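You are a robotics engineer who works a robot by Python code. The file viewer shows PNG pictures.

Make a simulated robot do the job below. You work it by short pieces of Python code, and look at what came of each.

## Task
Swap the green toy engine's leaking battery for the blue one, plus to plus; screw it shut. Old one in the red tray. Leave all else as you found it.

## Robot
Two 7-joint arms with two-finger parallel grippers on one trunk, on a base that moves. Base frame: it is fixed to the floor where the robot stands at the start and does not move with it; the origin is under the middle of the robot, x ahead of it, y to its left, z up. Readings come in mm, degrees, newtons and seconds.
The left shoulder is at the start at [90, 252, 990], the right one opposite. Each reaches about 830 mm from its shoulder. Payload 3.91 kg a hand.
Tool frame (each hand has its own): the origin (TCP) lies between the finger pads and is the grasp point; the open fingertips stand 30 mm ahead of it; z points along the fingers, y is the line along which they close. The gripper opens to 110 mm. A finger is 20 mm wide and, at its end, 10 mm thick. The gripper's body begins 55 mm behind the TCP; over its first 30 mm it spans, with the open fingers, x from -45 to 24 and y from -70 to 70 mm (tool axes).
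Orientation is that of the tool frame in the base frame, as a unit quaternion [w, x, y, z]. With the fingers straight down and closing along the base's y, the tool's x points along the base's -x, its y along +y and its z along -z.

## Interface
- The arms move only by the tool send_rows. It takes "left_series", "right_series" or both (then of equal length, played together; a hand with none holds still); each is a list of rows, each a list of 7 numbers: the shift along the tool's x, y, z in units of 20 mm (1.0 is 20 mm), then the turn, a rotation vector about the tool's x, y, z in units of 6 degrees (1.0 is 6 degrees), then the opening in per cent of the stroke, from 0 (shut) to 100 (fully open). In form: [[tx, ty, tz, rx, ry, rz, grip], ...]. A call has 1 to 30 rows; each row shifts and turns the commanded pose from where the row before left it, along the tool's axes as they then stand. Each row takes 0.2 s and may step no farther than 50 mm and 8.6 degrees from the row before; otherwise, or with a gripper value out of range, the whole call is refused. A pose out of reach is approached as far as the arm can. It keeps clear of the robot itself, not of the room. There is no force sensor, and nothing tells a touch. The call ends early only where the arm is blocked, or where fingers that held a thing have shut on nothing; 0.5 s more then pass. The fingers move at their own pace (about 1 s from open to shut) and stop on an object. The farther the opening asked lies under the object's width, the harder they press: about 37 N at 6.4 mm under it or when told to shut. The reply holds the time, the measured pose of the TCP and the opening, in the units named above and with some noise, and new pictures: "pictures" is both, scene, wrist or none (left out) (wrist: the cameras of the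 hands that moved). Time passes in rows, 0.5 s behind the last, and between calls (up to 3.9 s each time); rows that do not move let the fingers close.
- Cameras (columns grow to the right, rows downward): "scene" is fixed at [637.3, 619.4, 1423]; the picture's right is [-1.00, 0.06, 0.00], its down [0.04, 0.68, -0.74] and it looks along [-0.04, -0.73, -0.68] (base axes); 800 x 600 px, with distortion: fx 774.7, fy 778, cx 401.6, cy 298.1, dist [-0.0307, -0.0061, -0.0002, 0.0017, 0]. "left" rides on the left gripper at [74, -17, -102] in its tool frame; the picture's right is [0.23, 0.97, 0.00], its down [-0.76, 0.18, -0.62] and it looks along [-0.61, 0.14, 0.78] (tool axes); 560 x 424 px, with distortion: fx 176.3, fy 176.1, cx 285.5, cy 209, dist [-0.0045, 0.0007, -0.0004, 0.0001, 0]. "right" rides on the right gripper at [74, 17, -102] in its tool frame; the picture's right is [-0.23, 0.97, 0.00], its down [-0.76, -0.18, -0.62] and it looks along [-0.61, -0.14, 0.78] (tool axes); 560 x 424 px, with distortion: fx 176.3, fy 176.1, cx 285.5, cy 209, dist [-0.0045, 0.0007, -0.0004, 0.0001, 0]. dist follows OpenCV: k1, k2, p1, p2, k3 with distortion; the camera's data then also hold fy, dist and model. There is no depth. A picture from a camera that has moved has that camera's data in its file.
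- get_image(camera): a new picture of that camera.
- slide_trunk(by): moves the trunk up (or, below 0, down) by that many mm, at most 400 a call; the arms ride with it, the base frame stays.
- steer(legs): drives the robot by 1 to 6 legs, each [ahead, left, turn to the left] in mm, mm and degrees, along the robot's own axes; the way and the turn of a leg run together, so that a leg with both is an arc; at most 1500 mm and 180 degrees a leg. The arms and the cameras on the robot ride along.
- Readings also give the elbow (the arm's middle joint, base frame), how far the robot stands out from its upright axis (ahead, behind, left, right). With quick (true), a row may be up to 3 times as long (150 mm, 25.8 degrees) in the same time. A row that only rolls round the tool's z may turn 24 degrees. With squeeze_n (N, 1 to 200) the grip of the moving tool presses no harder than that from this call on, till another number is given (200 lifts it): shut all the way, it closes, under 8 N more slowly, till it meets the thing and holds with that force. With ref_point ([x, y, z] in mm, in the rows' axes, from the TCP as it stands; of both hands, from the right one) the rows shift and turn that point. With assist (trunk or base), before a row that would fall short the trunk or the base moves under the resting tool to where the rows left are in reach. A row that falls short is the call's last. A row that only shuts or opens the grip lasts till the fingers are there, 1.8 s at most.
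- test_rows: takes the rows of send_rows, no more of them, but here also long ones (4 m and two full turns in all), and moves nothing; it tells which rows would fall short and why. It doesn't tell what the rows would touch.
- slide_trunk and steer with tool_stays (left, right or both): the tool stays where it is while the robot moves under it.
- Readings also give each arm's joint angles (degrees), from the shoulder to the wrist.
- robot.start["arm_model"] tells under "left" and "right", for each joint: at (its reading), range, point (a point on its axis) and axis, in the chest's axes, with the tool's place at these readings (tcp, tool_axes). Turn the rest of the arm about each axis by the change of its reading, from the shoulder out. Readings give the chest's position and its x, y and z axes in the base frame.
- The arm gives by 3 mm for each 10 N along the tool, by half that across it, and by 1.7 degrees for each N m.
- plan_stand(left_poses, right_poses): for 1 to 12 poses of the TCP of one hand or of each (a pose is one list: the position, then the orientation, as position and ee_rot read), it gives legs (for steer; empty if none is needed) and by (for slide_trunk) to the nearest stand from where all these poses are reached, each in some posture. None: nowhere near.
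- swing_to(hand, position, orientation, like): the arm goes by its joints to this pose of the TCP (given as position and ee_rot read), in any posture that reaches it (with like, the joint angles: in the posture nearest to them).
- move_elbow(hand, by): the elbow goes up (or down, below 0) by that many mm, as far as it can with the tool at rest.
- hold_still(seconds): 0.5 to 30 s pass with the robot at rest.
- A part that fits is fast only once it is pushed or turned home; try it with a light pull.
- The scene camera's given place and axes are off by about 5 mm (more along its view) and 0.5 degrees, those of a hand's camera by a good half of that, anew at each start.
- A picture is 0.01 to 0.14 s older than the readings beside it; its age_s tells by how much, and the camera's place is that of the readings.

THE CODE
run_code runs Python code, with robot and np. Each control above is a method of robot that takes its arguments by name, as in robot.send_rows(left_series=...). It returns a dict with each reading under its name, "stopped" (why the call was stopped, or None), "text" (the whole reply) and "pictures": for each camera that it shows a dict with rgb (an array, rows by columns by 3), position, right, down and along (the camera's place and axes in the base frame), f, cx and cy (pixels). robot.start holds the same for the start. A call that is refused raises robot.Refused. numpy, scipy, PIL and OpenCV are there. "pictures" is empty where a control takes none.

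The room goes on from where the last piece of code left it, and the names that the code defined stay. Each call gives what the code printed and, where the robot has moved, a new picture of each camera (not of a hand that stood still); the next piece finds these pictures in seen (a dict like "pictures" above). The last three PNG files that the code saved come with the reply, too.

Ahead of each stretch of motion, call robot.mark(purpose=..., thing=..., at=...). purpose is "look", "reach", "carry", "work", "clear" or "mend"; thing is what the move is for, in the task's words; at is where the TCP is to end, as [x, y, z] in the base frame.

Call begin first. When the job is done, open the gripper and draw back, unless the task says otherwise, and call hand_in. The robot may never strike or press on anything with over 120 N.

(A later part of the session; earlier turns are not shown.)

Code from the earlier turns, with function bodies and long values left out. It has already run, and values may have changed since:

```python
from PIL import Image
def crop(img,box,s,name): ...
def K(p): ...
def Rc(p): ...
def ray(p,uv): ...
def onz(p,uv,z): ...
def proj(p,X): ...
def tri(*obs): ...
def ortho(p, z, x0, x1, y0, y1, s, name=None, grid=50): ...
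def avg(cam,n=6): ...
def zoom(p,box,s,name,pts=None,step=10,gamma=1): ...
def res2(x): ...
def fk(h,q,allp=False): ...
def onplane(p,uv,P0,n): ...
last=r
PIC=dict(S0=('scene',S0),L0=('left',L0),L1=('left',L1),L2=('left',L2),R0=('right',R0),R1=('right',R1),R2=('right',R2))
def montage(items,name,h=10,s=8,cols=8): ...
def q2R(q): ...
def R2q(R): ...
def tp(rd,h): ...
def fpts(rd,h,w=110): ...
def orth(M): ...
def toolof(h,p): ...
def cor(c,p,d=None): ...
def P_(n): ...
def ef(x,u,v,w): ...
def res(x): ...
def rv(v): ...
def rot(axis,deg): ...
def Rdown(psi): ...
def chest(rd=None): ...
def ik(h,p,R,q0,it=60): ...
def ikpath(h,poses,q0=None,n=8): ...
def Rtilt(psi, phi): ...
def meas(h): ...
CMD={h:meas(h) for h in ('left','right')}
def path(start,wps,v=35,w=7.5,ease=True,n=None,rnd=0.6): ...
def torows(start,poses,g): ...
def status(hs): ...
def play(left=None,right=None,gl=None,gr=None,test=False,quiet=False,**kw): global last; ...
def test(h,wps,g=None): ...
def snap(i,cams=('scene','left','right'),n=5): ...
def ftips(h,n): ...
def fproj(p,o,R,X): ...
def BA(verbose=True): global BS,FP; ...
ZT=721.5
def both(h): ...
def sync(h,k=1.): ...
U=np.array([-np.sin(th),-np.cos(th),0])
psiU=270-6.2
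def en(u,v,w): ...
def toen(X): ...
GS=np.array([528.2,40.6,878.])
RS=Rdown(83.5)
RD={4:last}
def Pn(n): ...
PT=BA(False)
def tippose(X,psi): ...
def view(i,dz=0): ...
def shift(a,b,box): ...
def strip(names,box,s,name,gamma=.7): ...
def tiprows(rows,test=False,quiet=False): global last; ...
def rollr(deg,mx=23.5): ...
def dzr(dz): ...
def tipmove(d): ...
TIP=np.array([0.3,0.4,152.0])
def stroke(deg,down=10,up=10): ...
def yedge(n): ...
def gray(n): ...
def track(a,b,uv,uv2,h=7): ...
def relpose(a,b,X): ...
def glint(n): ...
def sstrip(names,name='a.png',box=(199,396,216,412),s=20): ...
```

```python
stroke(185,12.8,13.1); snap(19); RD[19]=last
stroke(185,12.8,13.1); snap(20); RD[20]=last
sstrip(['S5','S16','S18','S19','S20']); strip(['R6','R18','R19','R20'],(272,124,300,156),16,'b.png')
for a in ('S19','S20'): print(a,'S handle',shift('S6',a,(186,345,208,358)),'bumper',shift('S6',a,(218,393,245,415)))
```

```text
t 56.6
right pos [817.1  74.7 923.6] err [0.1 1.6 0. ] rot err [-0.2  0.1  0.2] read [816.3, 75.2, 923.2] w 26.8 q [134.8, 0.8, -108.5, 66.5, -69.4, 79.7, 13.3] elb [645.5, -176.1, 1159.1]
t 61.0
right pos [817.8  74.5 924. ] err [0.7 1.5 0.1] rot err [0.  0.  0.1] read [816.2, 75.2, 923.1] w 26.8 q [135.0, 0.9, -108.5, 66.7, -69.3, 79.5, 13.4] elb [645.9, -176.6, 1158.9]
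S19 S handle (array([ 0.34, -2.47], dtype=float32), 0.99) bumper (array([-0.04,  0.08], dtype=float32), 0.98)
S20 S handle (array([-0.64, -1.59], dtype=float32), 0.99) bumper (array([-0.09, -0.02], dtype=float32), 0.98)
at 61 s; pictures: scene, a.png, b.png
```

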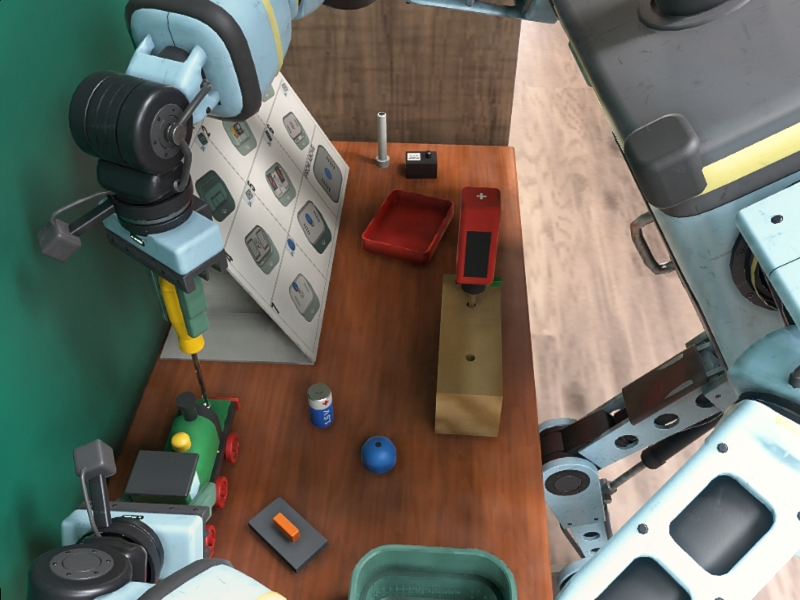

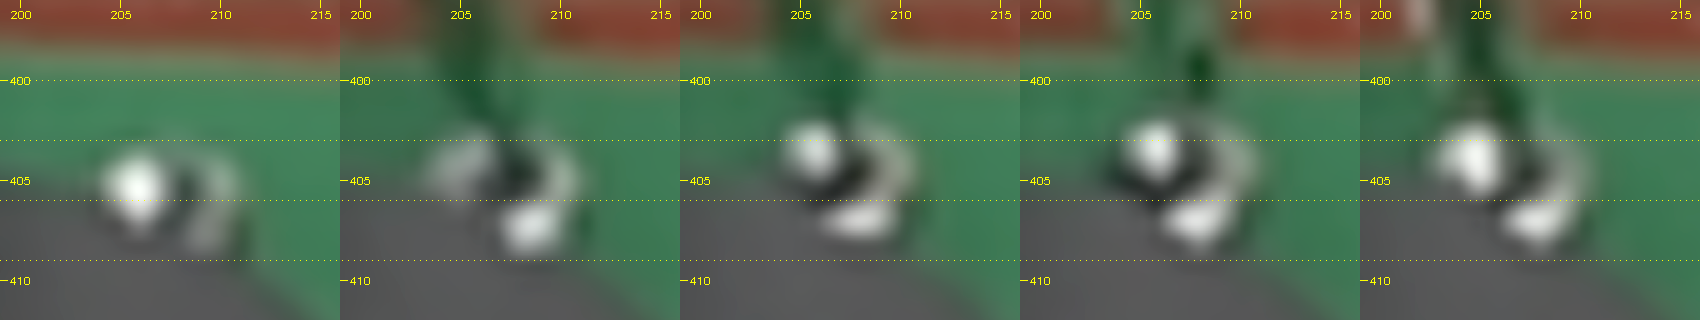

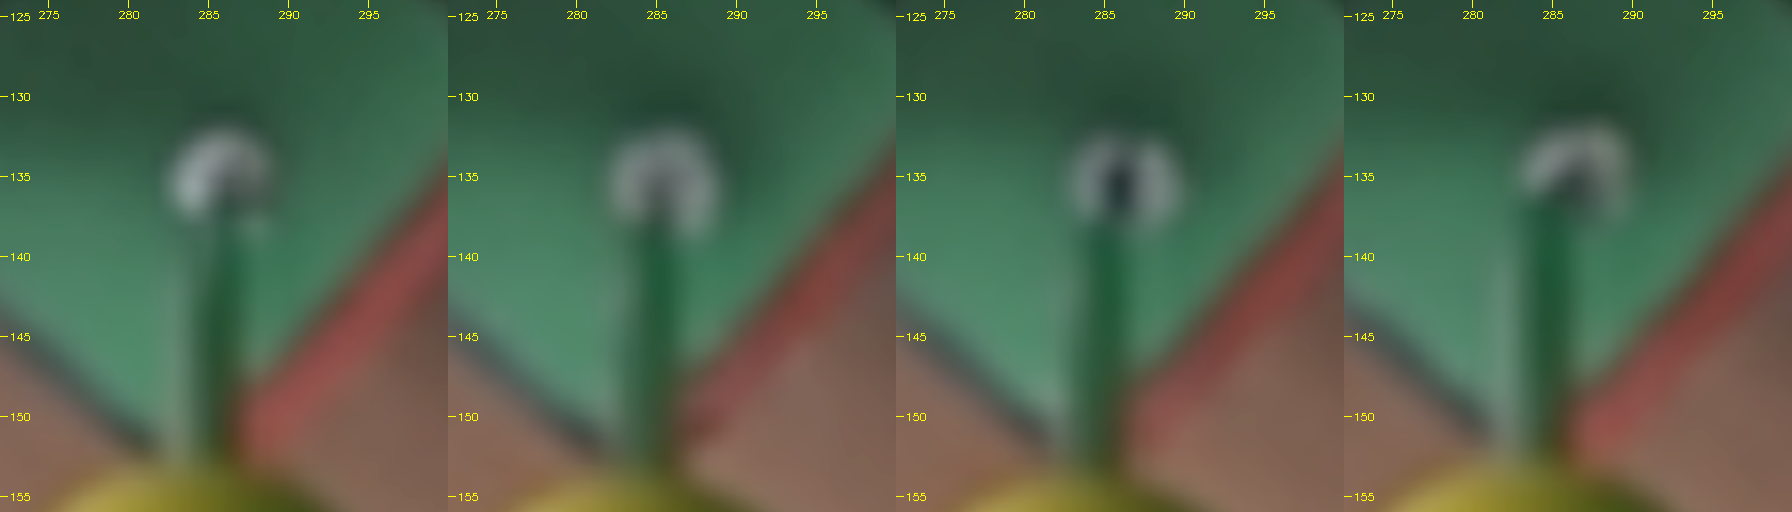

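```python
ZLIFT=(CMD['right'][0]+CMD['right'][1]@TIP).copy(); print(ZLIFT)
robot.mark(purpose='clear',thing='yellow screwdriver',at=(CMD['right'][0]+[0,0,25]).round().tolist())
tiprows(dzr(8)+dzr(17)); snap(21); RD[21]=last
sstrip(['S5','S20','S21'],box=(190,375,225,415),s=16); strip(['R20','R21'],(262,114,310,166),14,'b.png')
```

```text
[817.554  73.001 771.9  ]
t 61.8
right pos [817.2  72.7 950.7] err [ 0.2 -0.4  1.8] rot err [-0.  -0.   0.3] read [817.1, 74.4, 948.3] w 26.8 q [136.9, 1.1, -107.1, 66.1, -68.2, 81.9, 12.8] elb [645.5, -181.5, 1168.7]
at 62 s; pictures: scene, right, a.png, b.png
```

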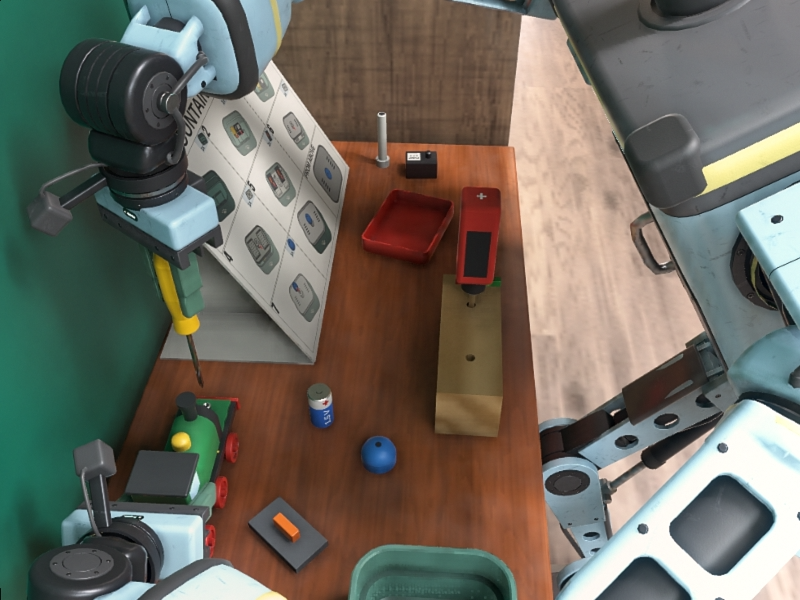

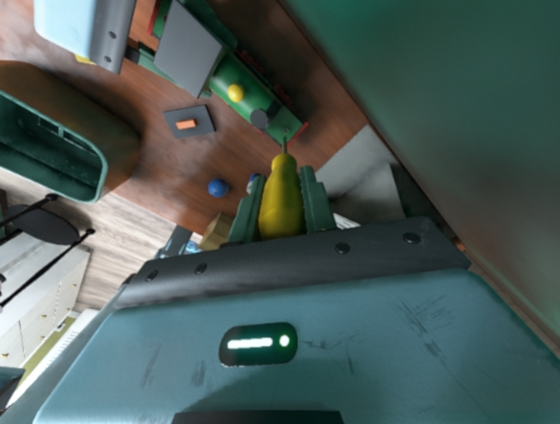

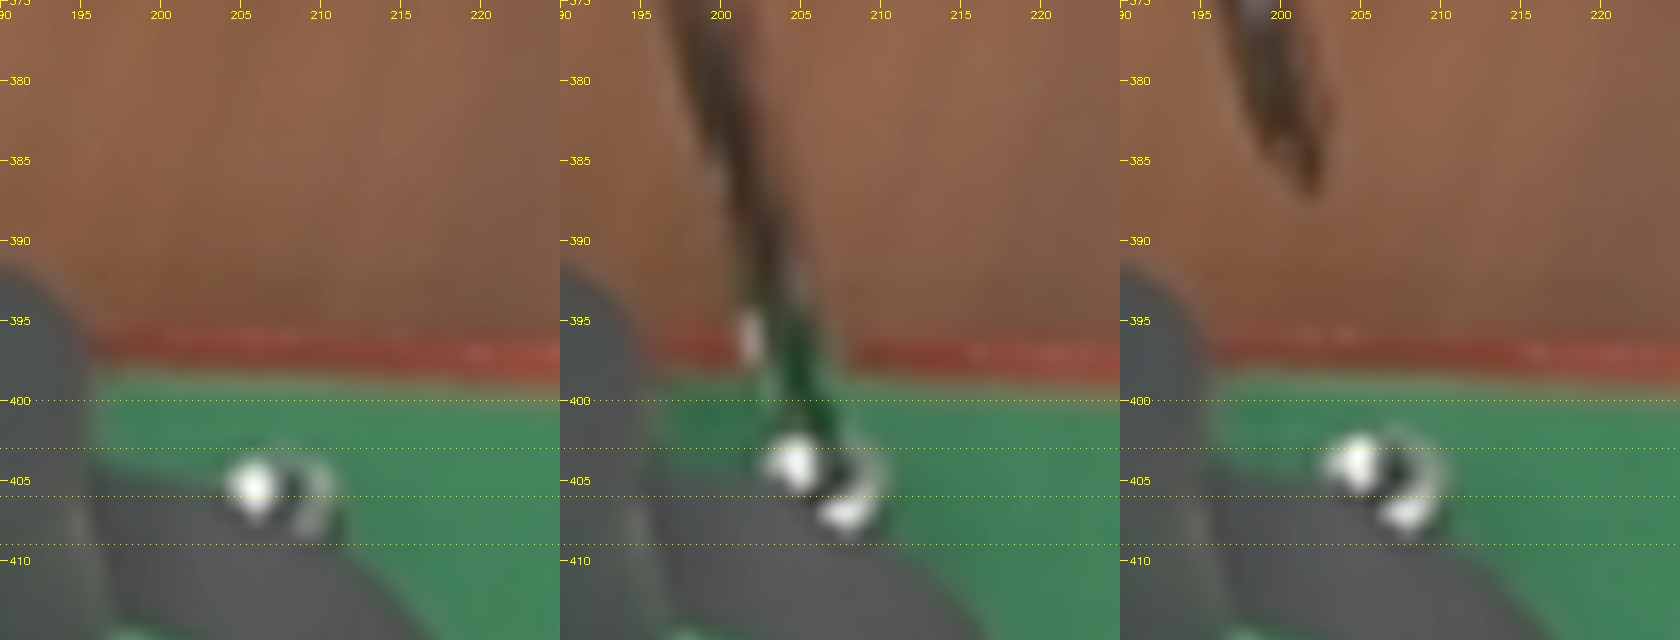

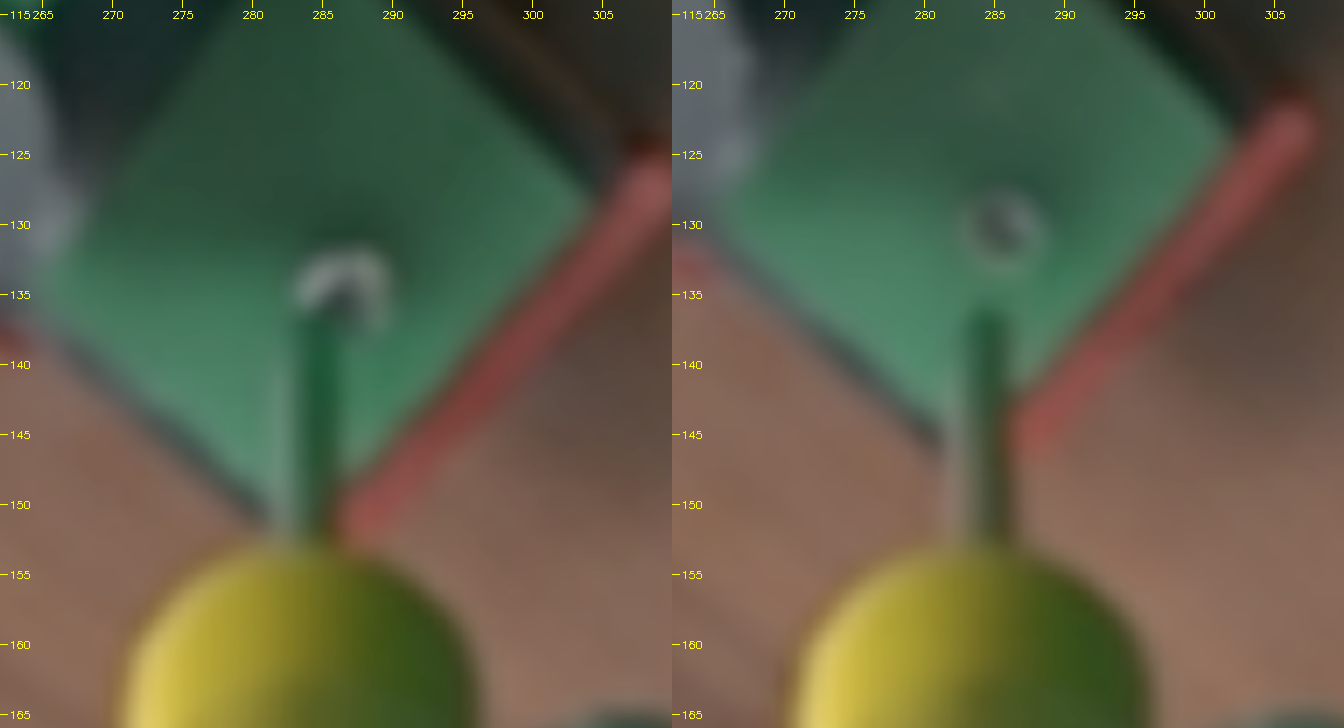

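```python
LH=(CMD['left'][0].copy(),CMD['left'][1].copy()); status(['left'])
robot.mark(purpose='carry',thing='engine cover',at=(LH[0]+[0,0,9]).round().tolist())
play([(LH[0]+[0,0,z],LH[1]) for z in (2,5,9)]); snap(22); RD[22]=last
strip(['S21','S22'],(150,375,260,570),5,'a.png'); strip(['R21','R22'],(200,40,320,160),7,'b.png')
print('bumper',shift('S21','S22',(231,393,245,415)),'wheel',shift('S21','S22',(224,428,243,466)),'chim',shift('S21','S22',(172,388,198,420)),'L chim',shift('L21','L22',(300,60,340,100)))
```

```text
left pos [833.9 206.1 786. ] err [ 0.   0.5 -2. ] rot err [-0.1  0.2 -0. ] read [834.4, 206.6, 787.9] w 51.2 q [88.3, 36.2, -65.8, 67.6, 119.9, -69.1, 96.9] elb [569.5, 477.8, 941.9]
t 62.7 rows 3 chest [305.7, 50.2, 1095.8]
left pos [834.4 206.1 796.5] err [ 0.5  0.4 -0.5] rot err [ 0.1 -0.   0. ] read [835.0, 205.5, 795.9] w 51.2 q [88.9, 36.8, -65.6, 68.9, 119.7, -69.3, 98.3] elb [571.4, 478.7, 944.6]
bumper (array([-0.23, -0.13], dtype=float32), 0.98) wheel (array([-0.03,  0.02], dtype=float32), 0.99) chim (array([-1.65, -5.99], dtype=float32), 0.96) L chim (array([-0.21,  1.54], dtype=float32), 0.9)
at 63 s; pictures: scene, left, a.png, b.png
```

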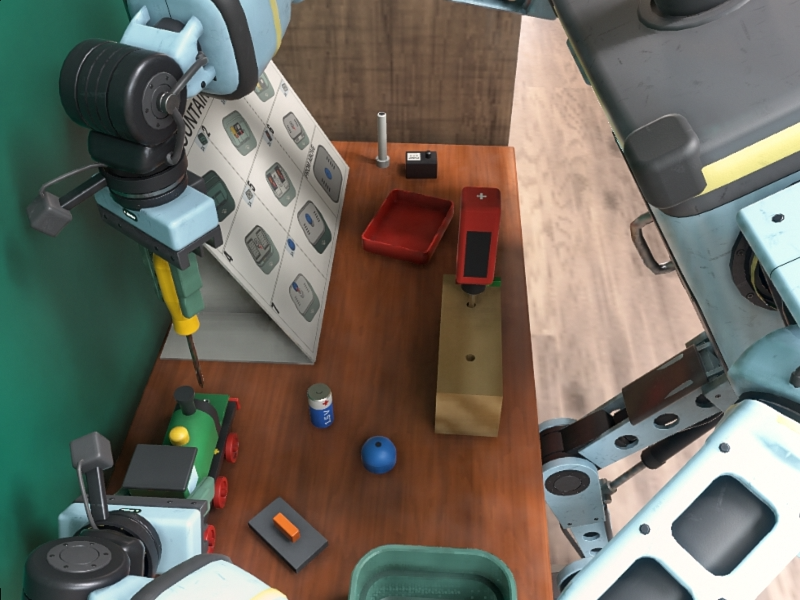

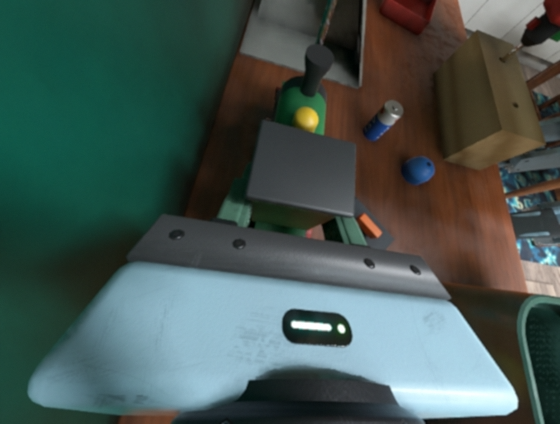

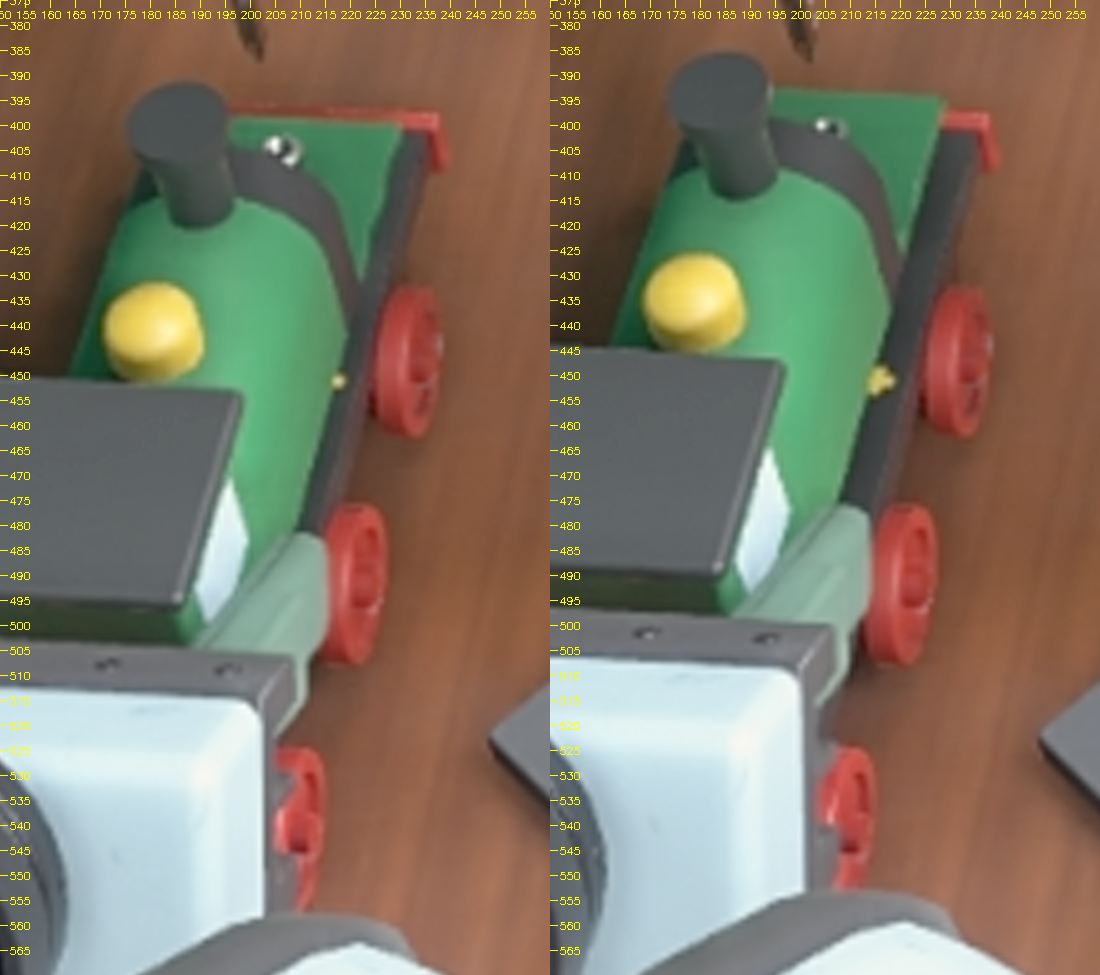

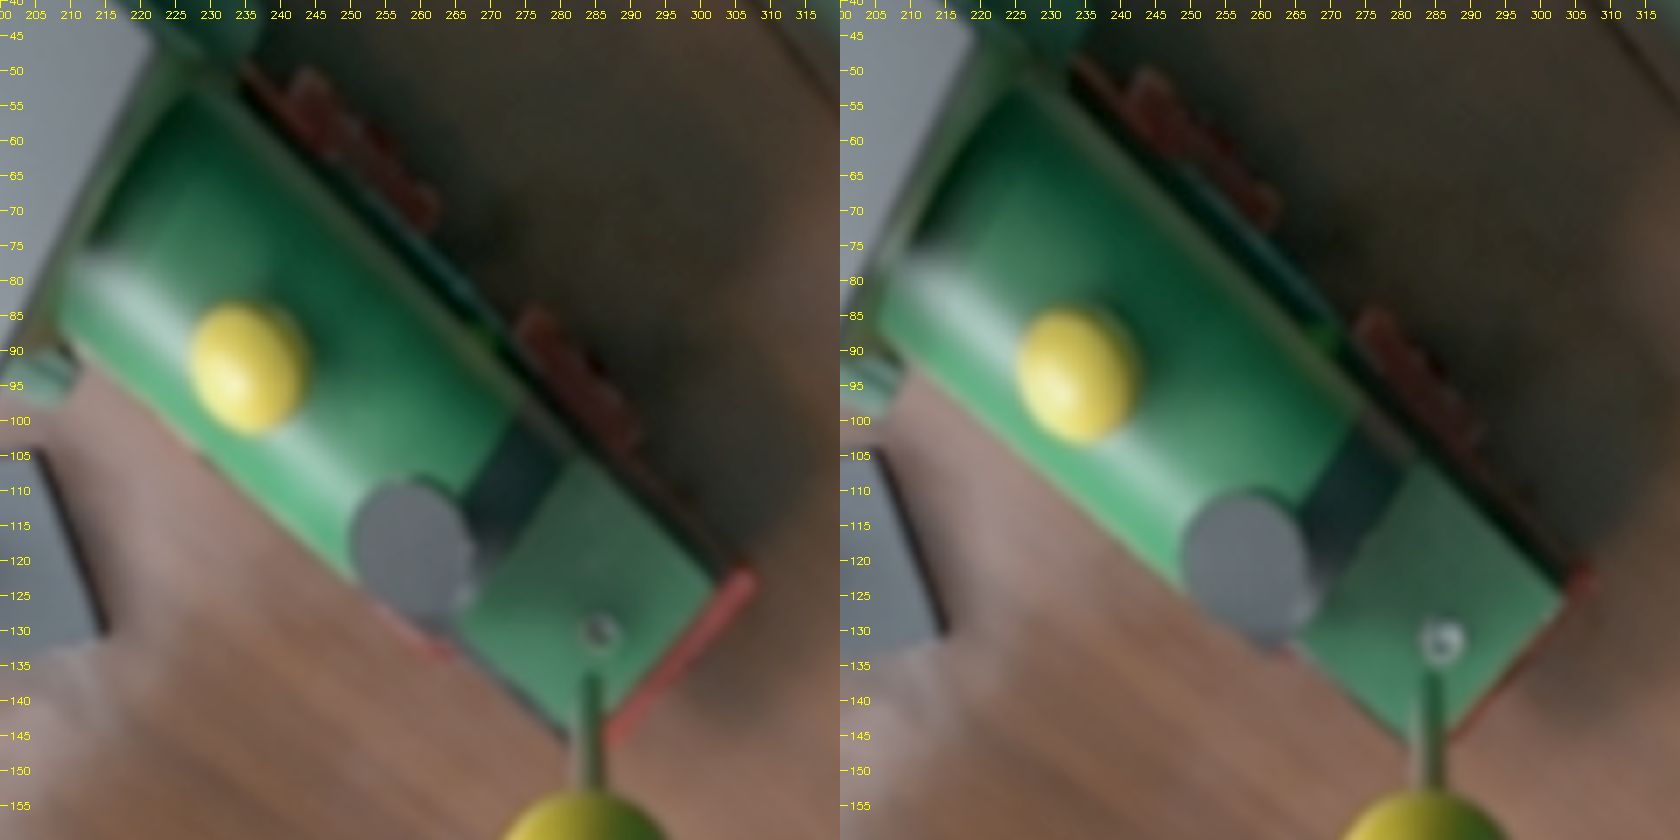

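```python
LP=LH[0]-200*U+[0,0,60]
pl=[(LH[0]+[0,0,z],LH[1]) for z in (12,18,28)]; pl+=path(pl[-1],[(LH[0]+[0,0,60],None),(LP,None)],v=24)
pr=path(CMD['right'],[([745,62,965],Rdown(58))],v=25)
t_=robot.test_rows(left_series=torows(CMD['left'],pl,0))['text']; print(t_)
if 'every' in t_:
    robot.mark(purpose='carry',thing='engine cover',at=LP.round().tolist())
    play(pl,pr); snap(23); RD[23]=last
    zoom(P_('S23'),(110,380,260,600),6,'a.png',gamma=.75); zoom(P_('R23'),(190,0,370,130),7,'b.png',gamma=.7)
```

```text
every row is in reach
t 65.9 rows 14 chest [305.7, 50.2, 1095.8]
left pos [856.7 404.2 846.8] err [ 1.2 -0.3 -1.2] rot err [-0.   0.1 -0. ] read [857.4, 404.5, 848.1] w 51.2 q [97.1, 41.6, -60.0, 39.9, 122.3, -96.7, 79.4] elb [572.5, 504.7, 990.2]
right pos [746.   62.3 965.1] err [1.  0.3 0.1] rot err [ 0.1  0.1 -0.1] read [745.8, 62.5, 963.5] w 26.8 q [142.2, 8.4, -105.9, 87.6, -67.7, 79.1, 16.1] elb [633.0, -223.6, 1195.9]
at 66 s; pictures: scene, right, left, a.png, b.png
```

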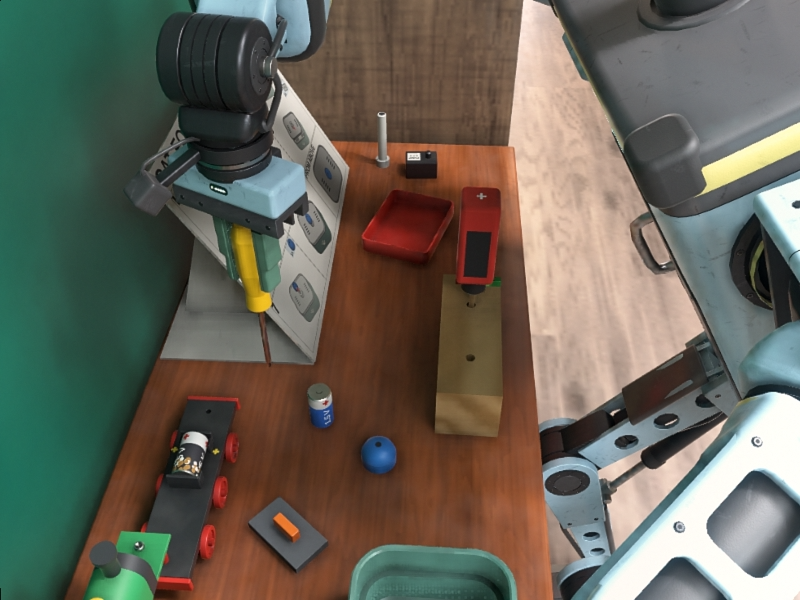

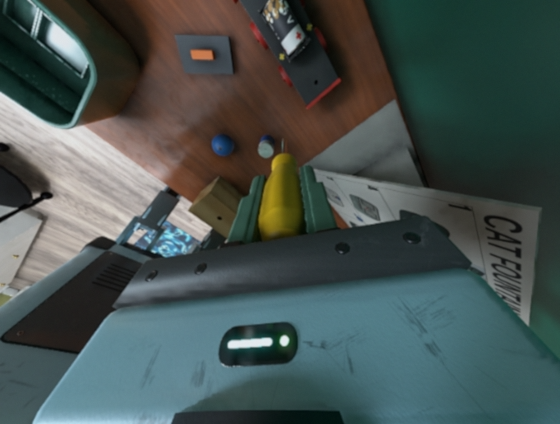

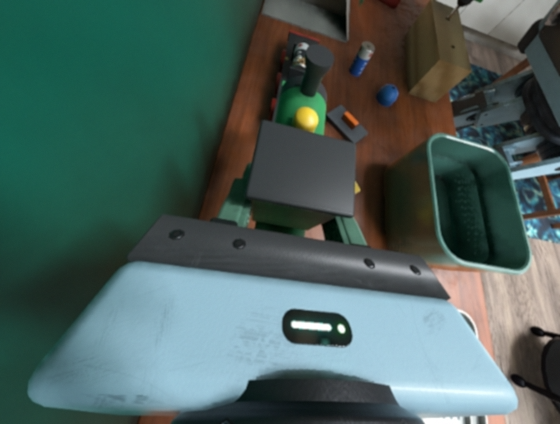

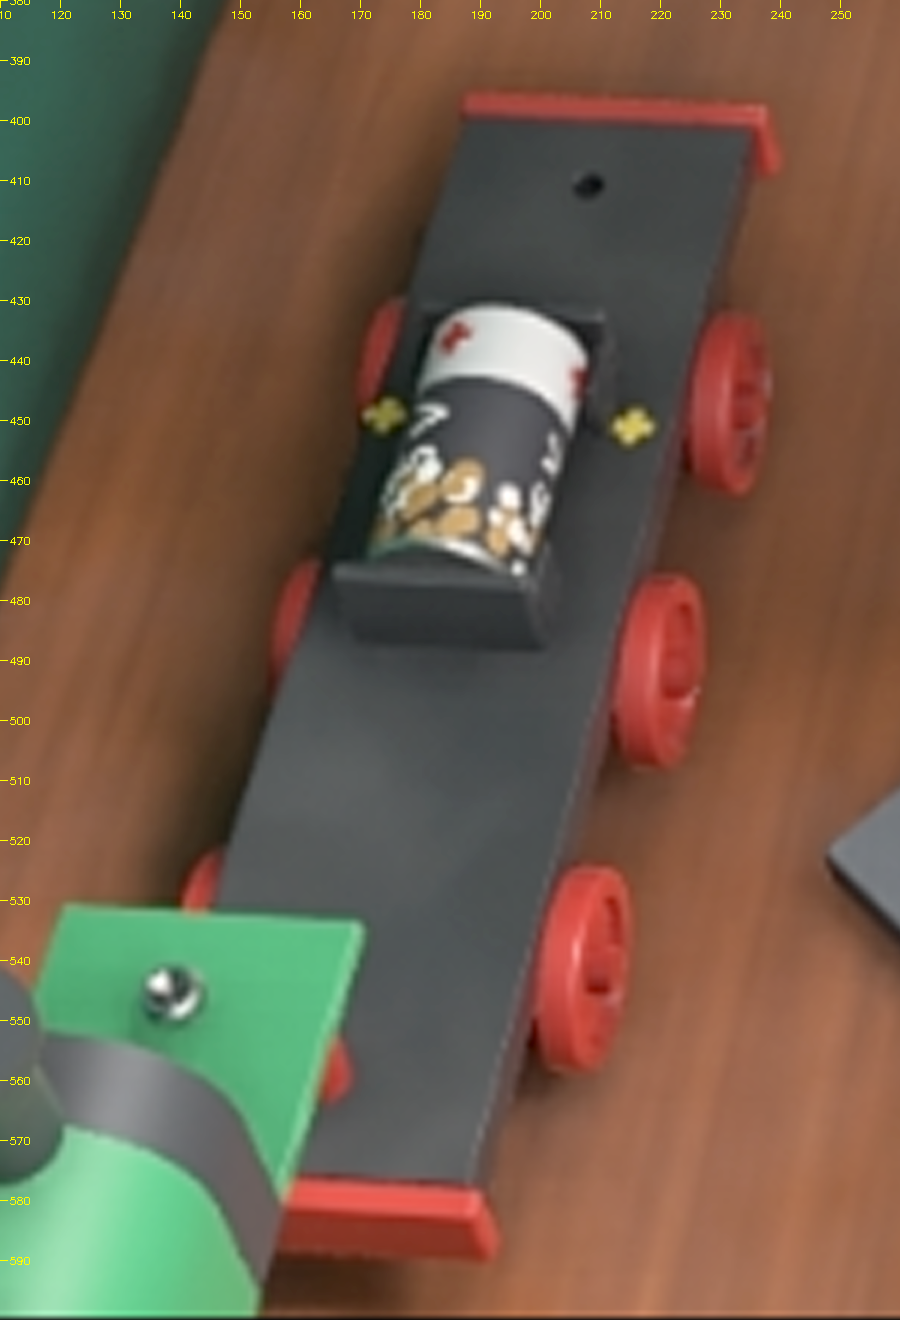

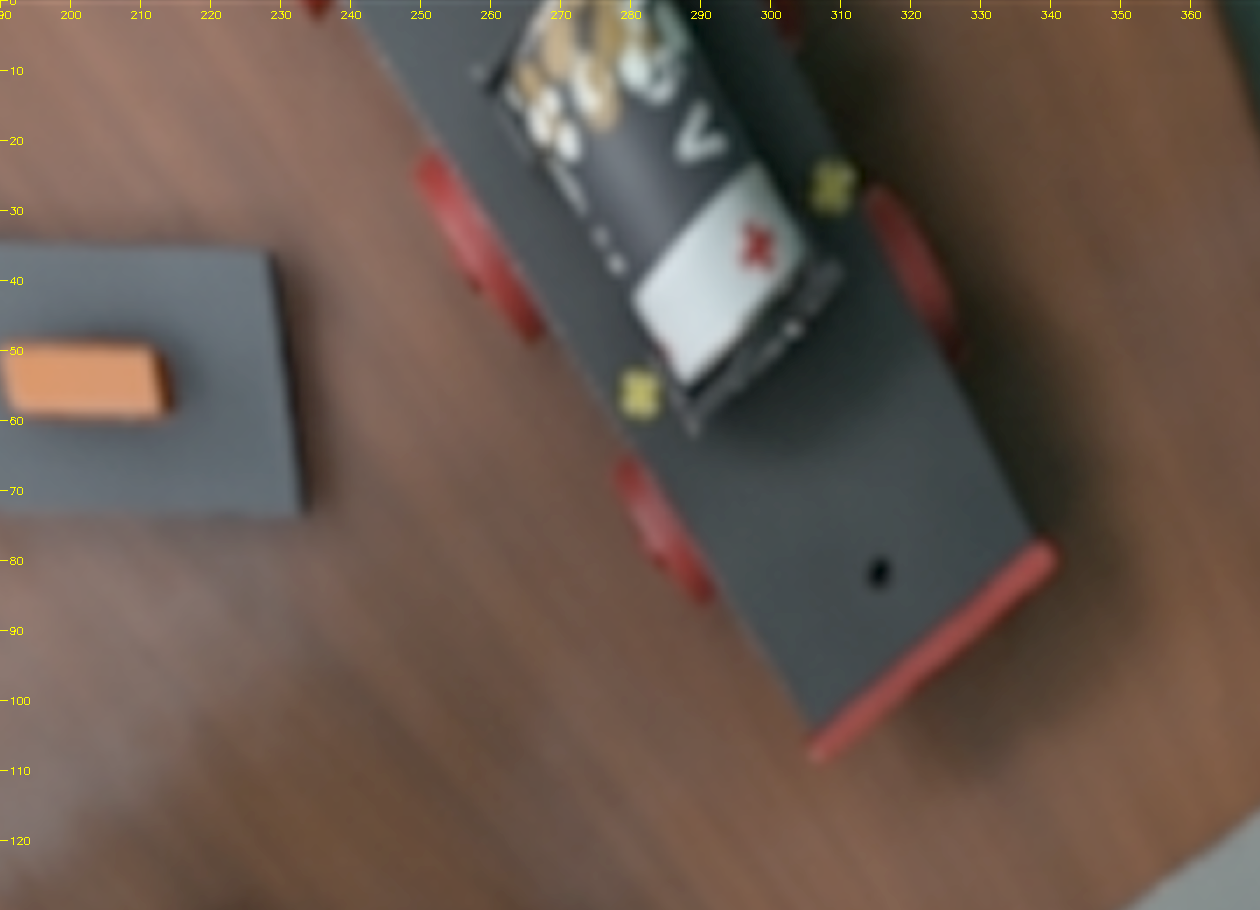

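```python
s_,r_=P_('S23'),P_('R23')
for k,a,b in [('plusN',(215.3,451),(281.5,56.3)),('plusF',(173.8,449),(309,26.8)),('hole',(208,410.8),(315.6,81.7)),('pwN',(210.5,432),(289,62)),('pwF',(181,430.5),(310.5,38)),('redplus',(185.7,436),(298.3,35.2))]:
    X,e=tri((s_,a),(r_,b)); print(k,X,toen(X).round(1),e)
for uv in [(201,488),(169,486.3)]: print(toen(onz(s_,uv,755.5)).round(1))
Xb=onz(s_,(201,488),755.5)
for uv in [(197.5,477.5),(165.5,475.5)]: print(toen(onplane(s_,uv,Xb,U)).round(1))
psiR=psiU-180
BC=en(66,0,47); RO=Rtilt(psiR,15)
BN=np.array([697.2,62.5,ZT+25]); RG=Rtilt(60,67); RP=Rtilt(psiU,-23)
q=ikpath('right',[(GS+[0,0,100],RS),(BC-RO[:,2]*22,RO),([590,-270,800],Rdown(60)),(BN-RG[:,2]*70+[0,0,40],RG),(BN-RG[:,2]*22,RG),([700,60,900],Rtilt(60,30)),([720,90,900],Rdown(-20)),([750,120,880],RP),(BC-RP[:,2]*22,RP)])
zoom(P_('S23'),(155,420,225,495),14,'a.png',gamma=.55); zoom(P_('L23'),(275,25,325,90),14,'b.png',gamma=.55)
```

```text
plusN [804.6 127.2 756. ] [75.2 20.6 34.5] [0.1, 0.1]
plusF [848.4 122.2 755.8] [ 75.4 -23.5  34.3] [0.0, 0.0]
hole [818.8  73.7 756.5] [126.8   0.7  35. ] [0.2, 0.2]
pwN [807.4 115.9 773.7] [86.1 16.6 52.2] [0.4, 0.4]
pwF [839.6 113.  774.3] [ 85.5 -15.7  52.8] [1.0, 1.0]
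redplus [831.1 125.  780.5] [74.5 -6.  59. ] [0.2, 0.2]
[30.4 16.4 34. ]
[ 30.4 -16.4  34. ]
[30.4 16.2 52.3]
[ 30.4 -15.9  52.9]
right [528.  41. 978.] q [151.  13. -96. 129. -66.  73.  28.] err 0.0 0.0 elbow [ 612. -245. 1248.] wrist [ 528.   41. 1168.]
right [825. 128. 790.] q [ 117.   -1. -107.   61.  -78.   60.  -25.] err 0.0 0.1 elbow [ 654. -167. 1056.] wrist [820.  80. 973.]
right [ 590 -270  800] q [ 143.   72. -137.  137. -104.   68.    5.] err 0.0 0.1 elbow [ 443. -513. 1112.] wrist [ 590. -270.  990.]
right [665.   7. 814.] q [  71.   50.  -77.  130. -164.   27.   37.] err 0.1 0.1 elbow [ 482. -437.  910.] wrist [ 578. -145.  888.]
right [687.  45. 755.] q [  65.   39.  -74.  116. -164.   24.   29.] err 0.1 0.1 elbow [ 483. -390.  861.] wrist [ 600. -106.  829.]
right [700  60 900] q [ 104.   26.  -76.  119. -115.   76.   30.] err 0.0 0.0 elbow [ 623. -323. 1003.] wrist [ 653.  -22. 1064.]
right [720  90 900] q [ 106.    4.  -71.   91. -105.  107.  102.] err 0.0 0.0 elbow [ 648. -199. 1008.] wrist [ 720.   90. 1090.]
right [750 120 880] q [  92.    6.  -59.   92. -116.   93.  168.] err 0.0 0.0 elbow [ 623. -214.  938.] wrist [ 742.   46. 1055.]
right [825. 126. 789.] q [  90.    1.  -61.   66. -118.   80.  150.] err 0.0 0.0 elbow [ 618. -182.  930.] wrist [817.  52. 964.]
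at 66 s; pictures: a.png, b.png
```

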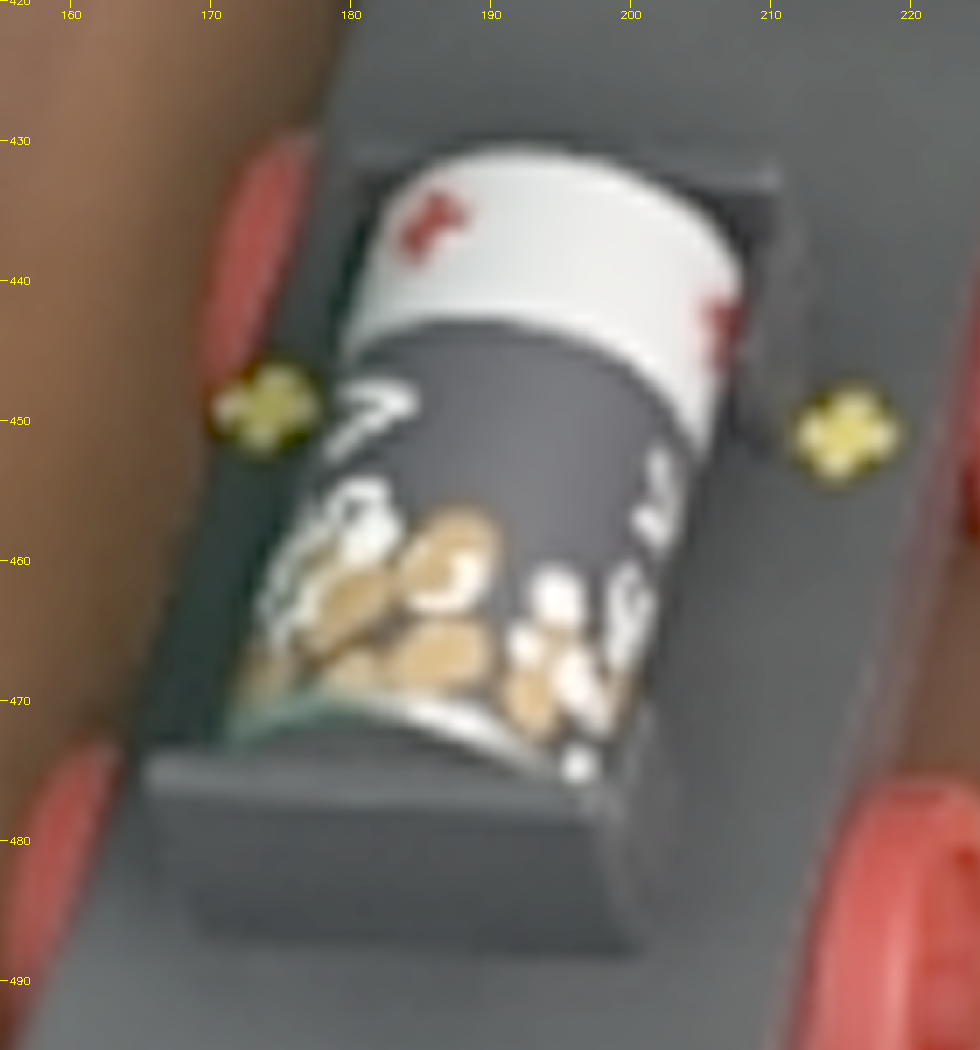

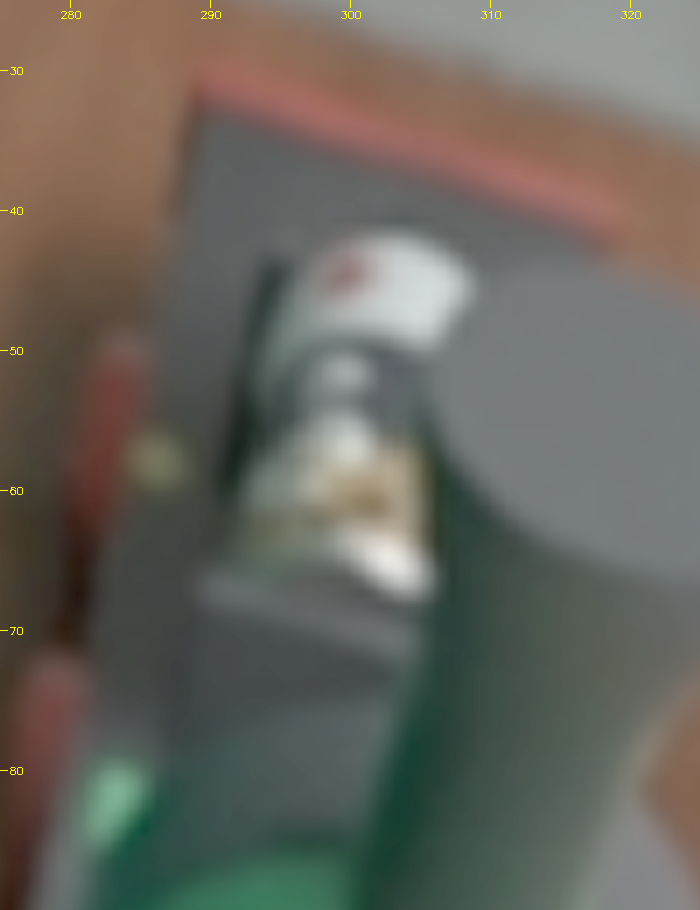

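```python
robot.mark(purpose='carry',thing='yellow screwdriver to its block',at=GS.round().tolist())
sync('right',.6)
GS2=GS+[0.5,-0.3,0]
pr=path(CMD['right'],[(GS2+[30,0,97],RS),(GS2+[0,0,92],RS),(GS2+[0,0,72],RS)],v=35)
play(None,pr); snap(24); RD[24]=last
t,R=toolof('right',PIC['R24'][1])
zoom(P_('S24'),(445,315,495,375),12,'a.png',proj(P_('S24'),[t+R@TIP,PT['yhole']])); zoom(P_('R24'),(262,110,312,165),12,'b.png',proj(P_('R24'),[t+R@TIP,PT['yhole']]),gamma=.7);zoom(P_('L24'),(430,0,490,60),12,'c.png',proj(P_('L24'),[t+R@TIP,PT['yhole']]),gamma=.7)
```

```text
t 67.9 rows 8 chest [304.9, 50.2, 1097.1]
right pos [526.9  41.7 949.3] err [-1.8  1.4 -0.7] rot err [-0.1  0.1 -0.1] read [527.4, 42.0, 948.9] w 26.8 q [148.5, 11.0, -100.2, 130.5, -71.1, 69.5, 30.1] elb [619.3, -237.7, 1237.5]
at 68 s; pictures: scene, right, a.png, b.png, c.png
```

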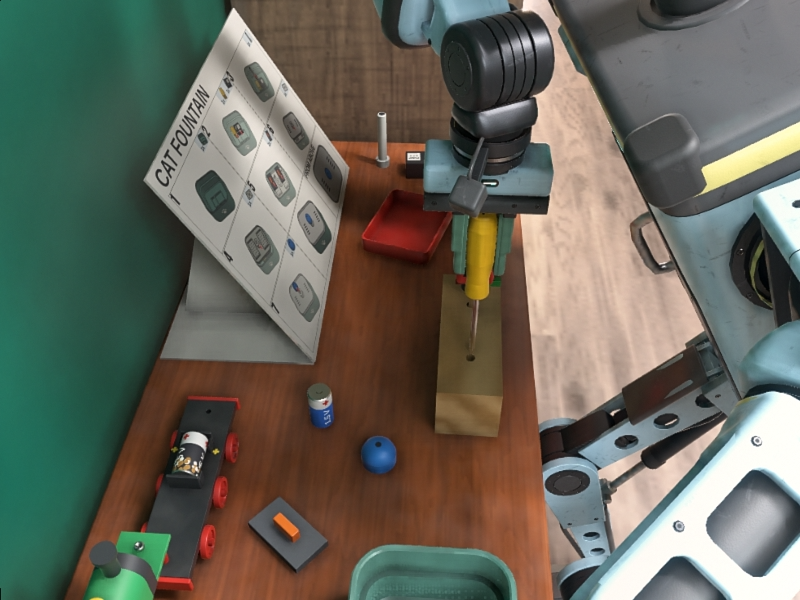

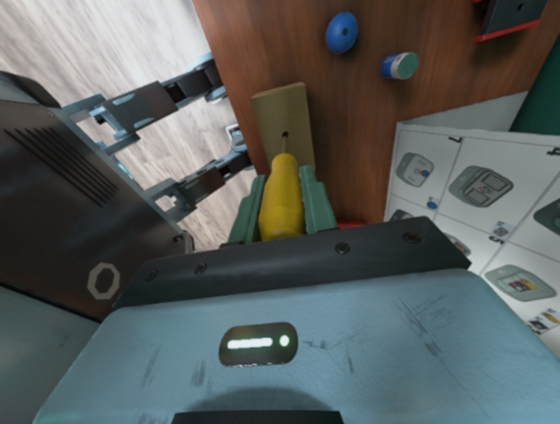

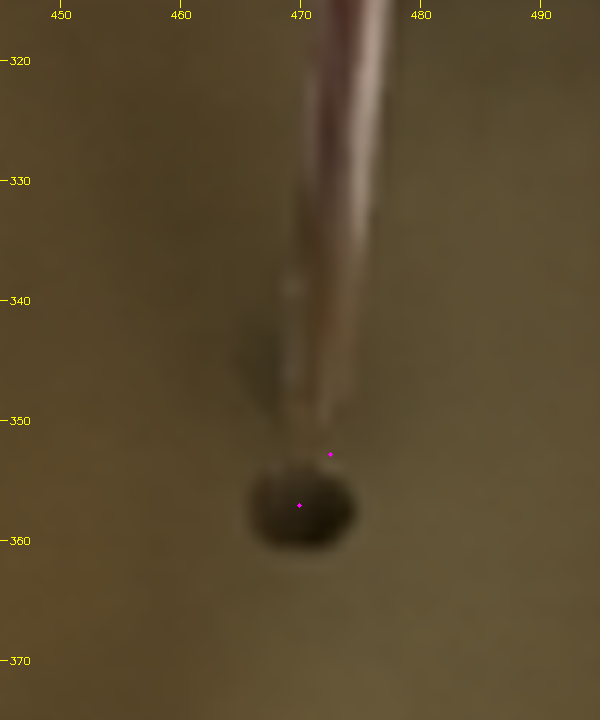

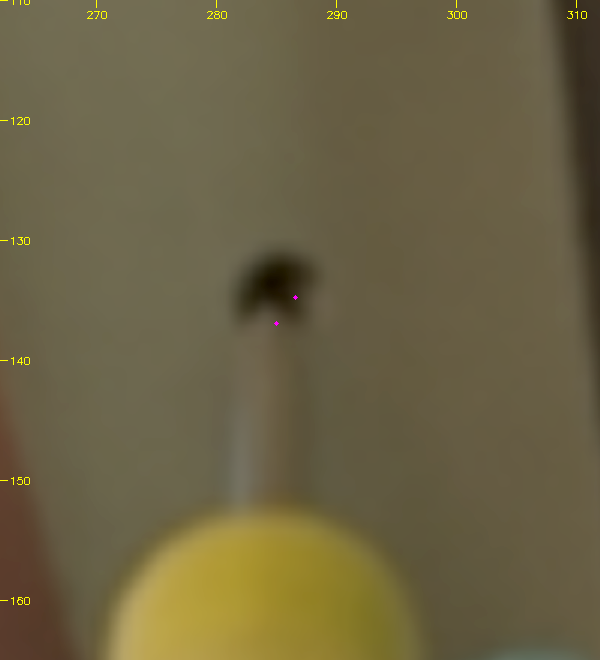

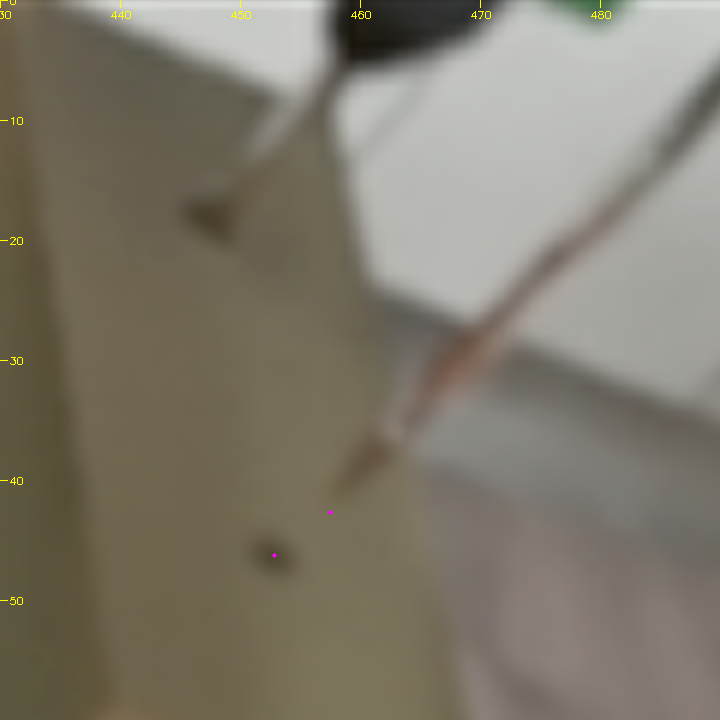

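```python
p0=CMD['right'][0]
pr=[(p0+[0.3,0,-z],RS) for z in (6,18,40,62,71.5,71.5)]
play(None,pr,gr=[0]*5+[44],quiet=True); snap(25,('scene','right'),3); RD[25]=last; GS3=CMD['right'][0].copy()
BC=en(58.3,0.2,47.6); RO=Rtilt(psiR,15)
robot.mark(purpose='reach',thing='leaking battery',at=(BC-RO[:,2]*70).round().tolist())
sync('right',.6); p0=CMD['right'][0]
pr=path(CMD['right'],[(p0+[0,0,88],RS),(p0+[70,20,92],RS),(BC-RO[:,2]*110,RO),(BC-RO[:,2]*70,RO)],v=40)
play(None,pr); snap(26); RD[26]=last
bay=[en(u,v,52.5) for u in (30.4,86) for v in (-16.2,16.4)]+[en(126.8,.7,35)]
zoom(P_('R26'),(220,90,360,230),8,'a.png',proj(P_('R26'),bay),gamma=.6); zoom(P_('S26'),(140,350,260,500),7,'b.png',gamma=.7)
```

```text
t 72.4 rows 13 chest [305.7, 49.2, 1096.7]
right pos [822.9 125.  836.6] err [-1.8  1.3 -0.1] rot err [-0.3  0.   0.2] read [823.5, 124.8, 835.4] w 48.7 q [121.3, 0.7, -104.1, 64.6, -77.6, 63.8, -22.8] elb [653.4, -173.6, 1083.1]
at 72 s; pictures: scene, right, a.png, b.png
```

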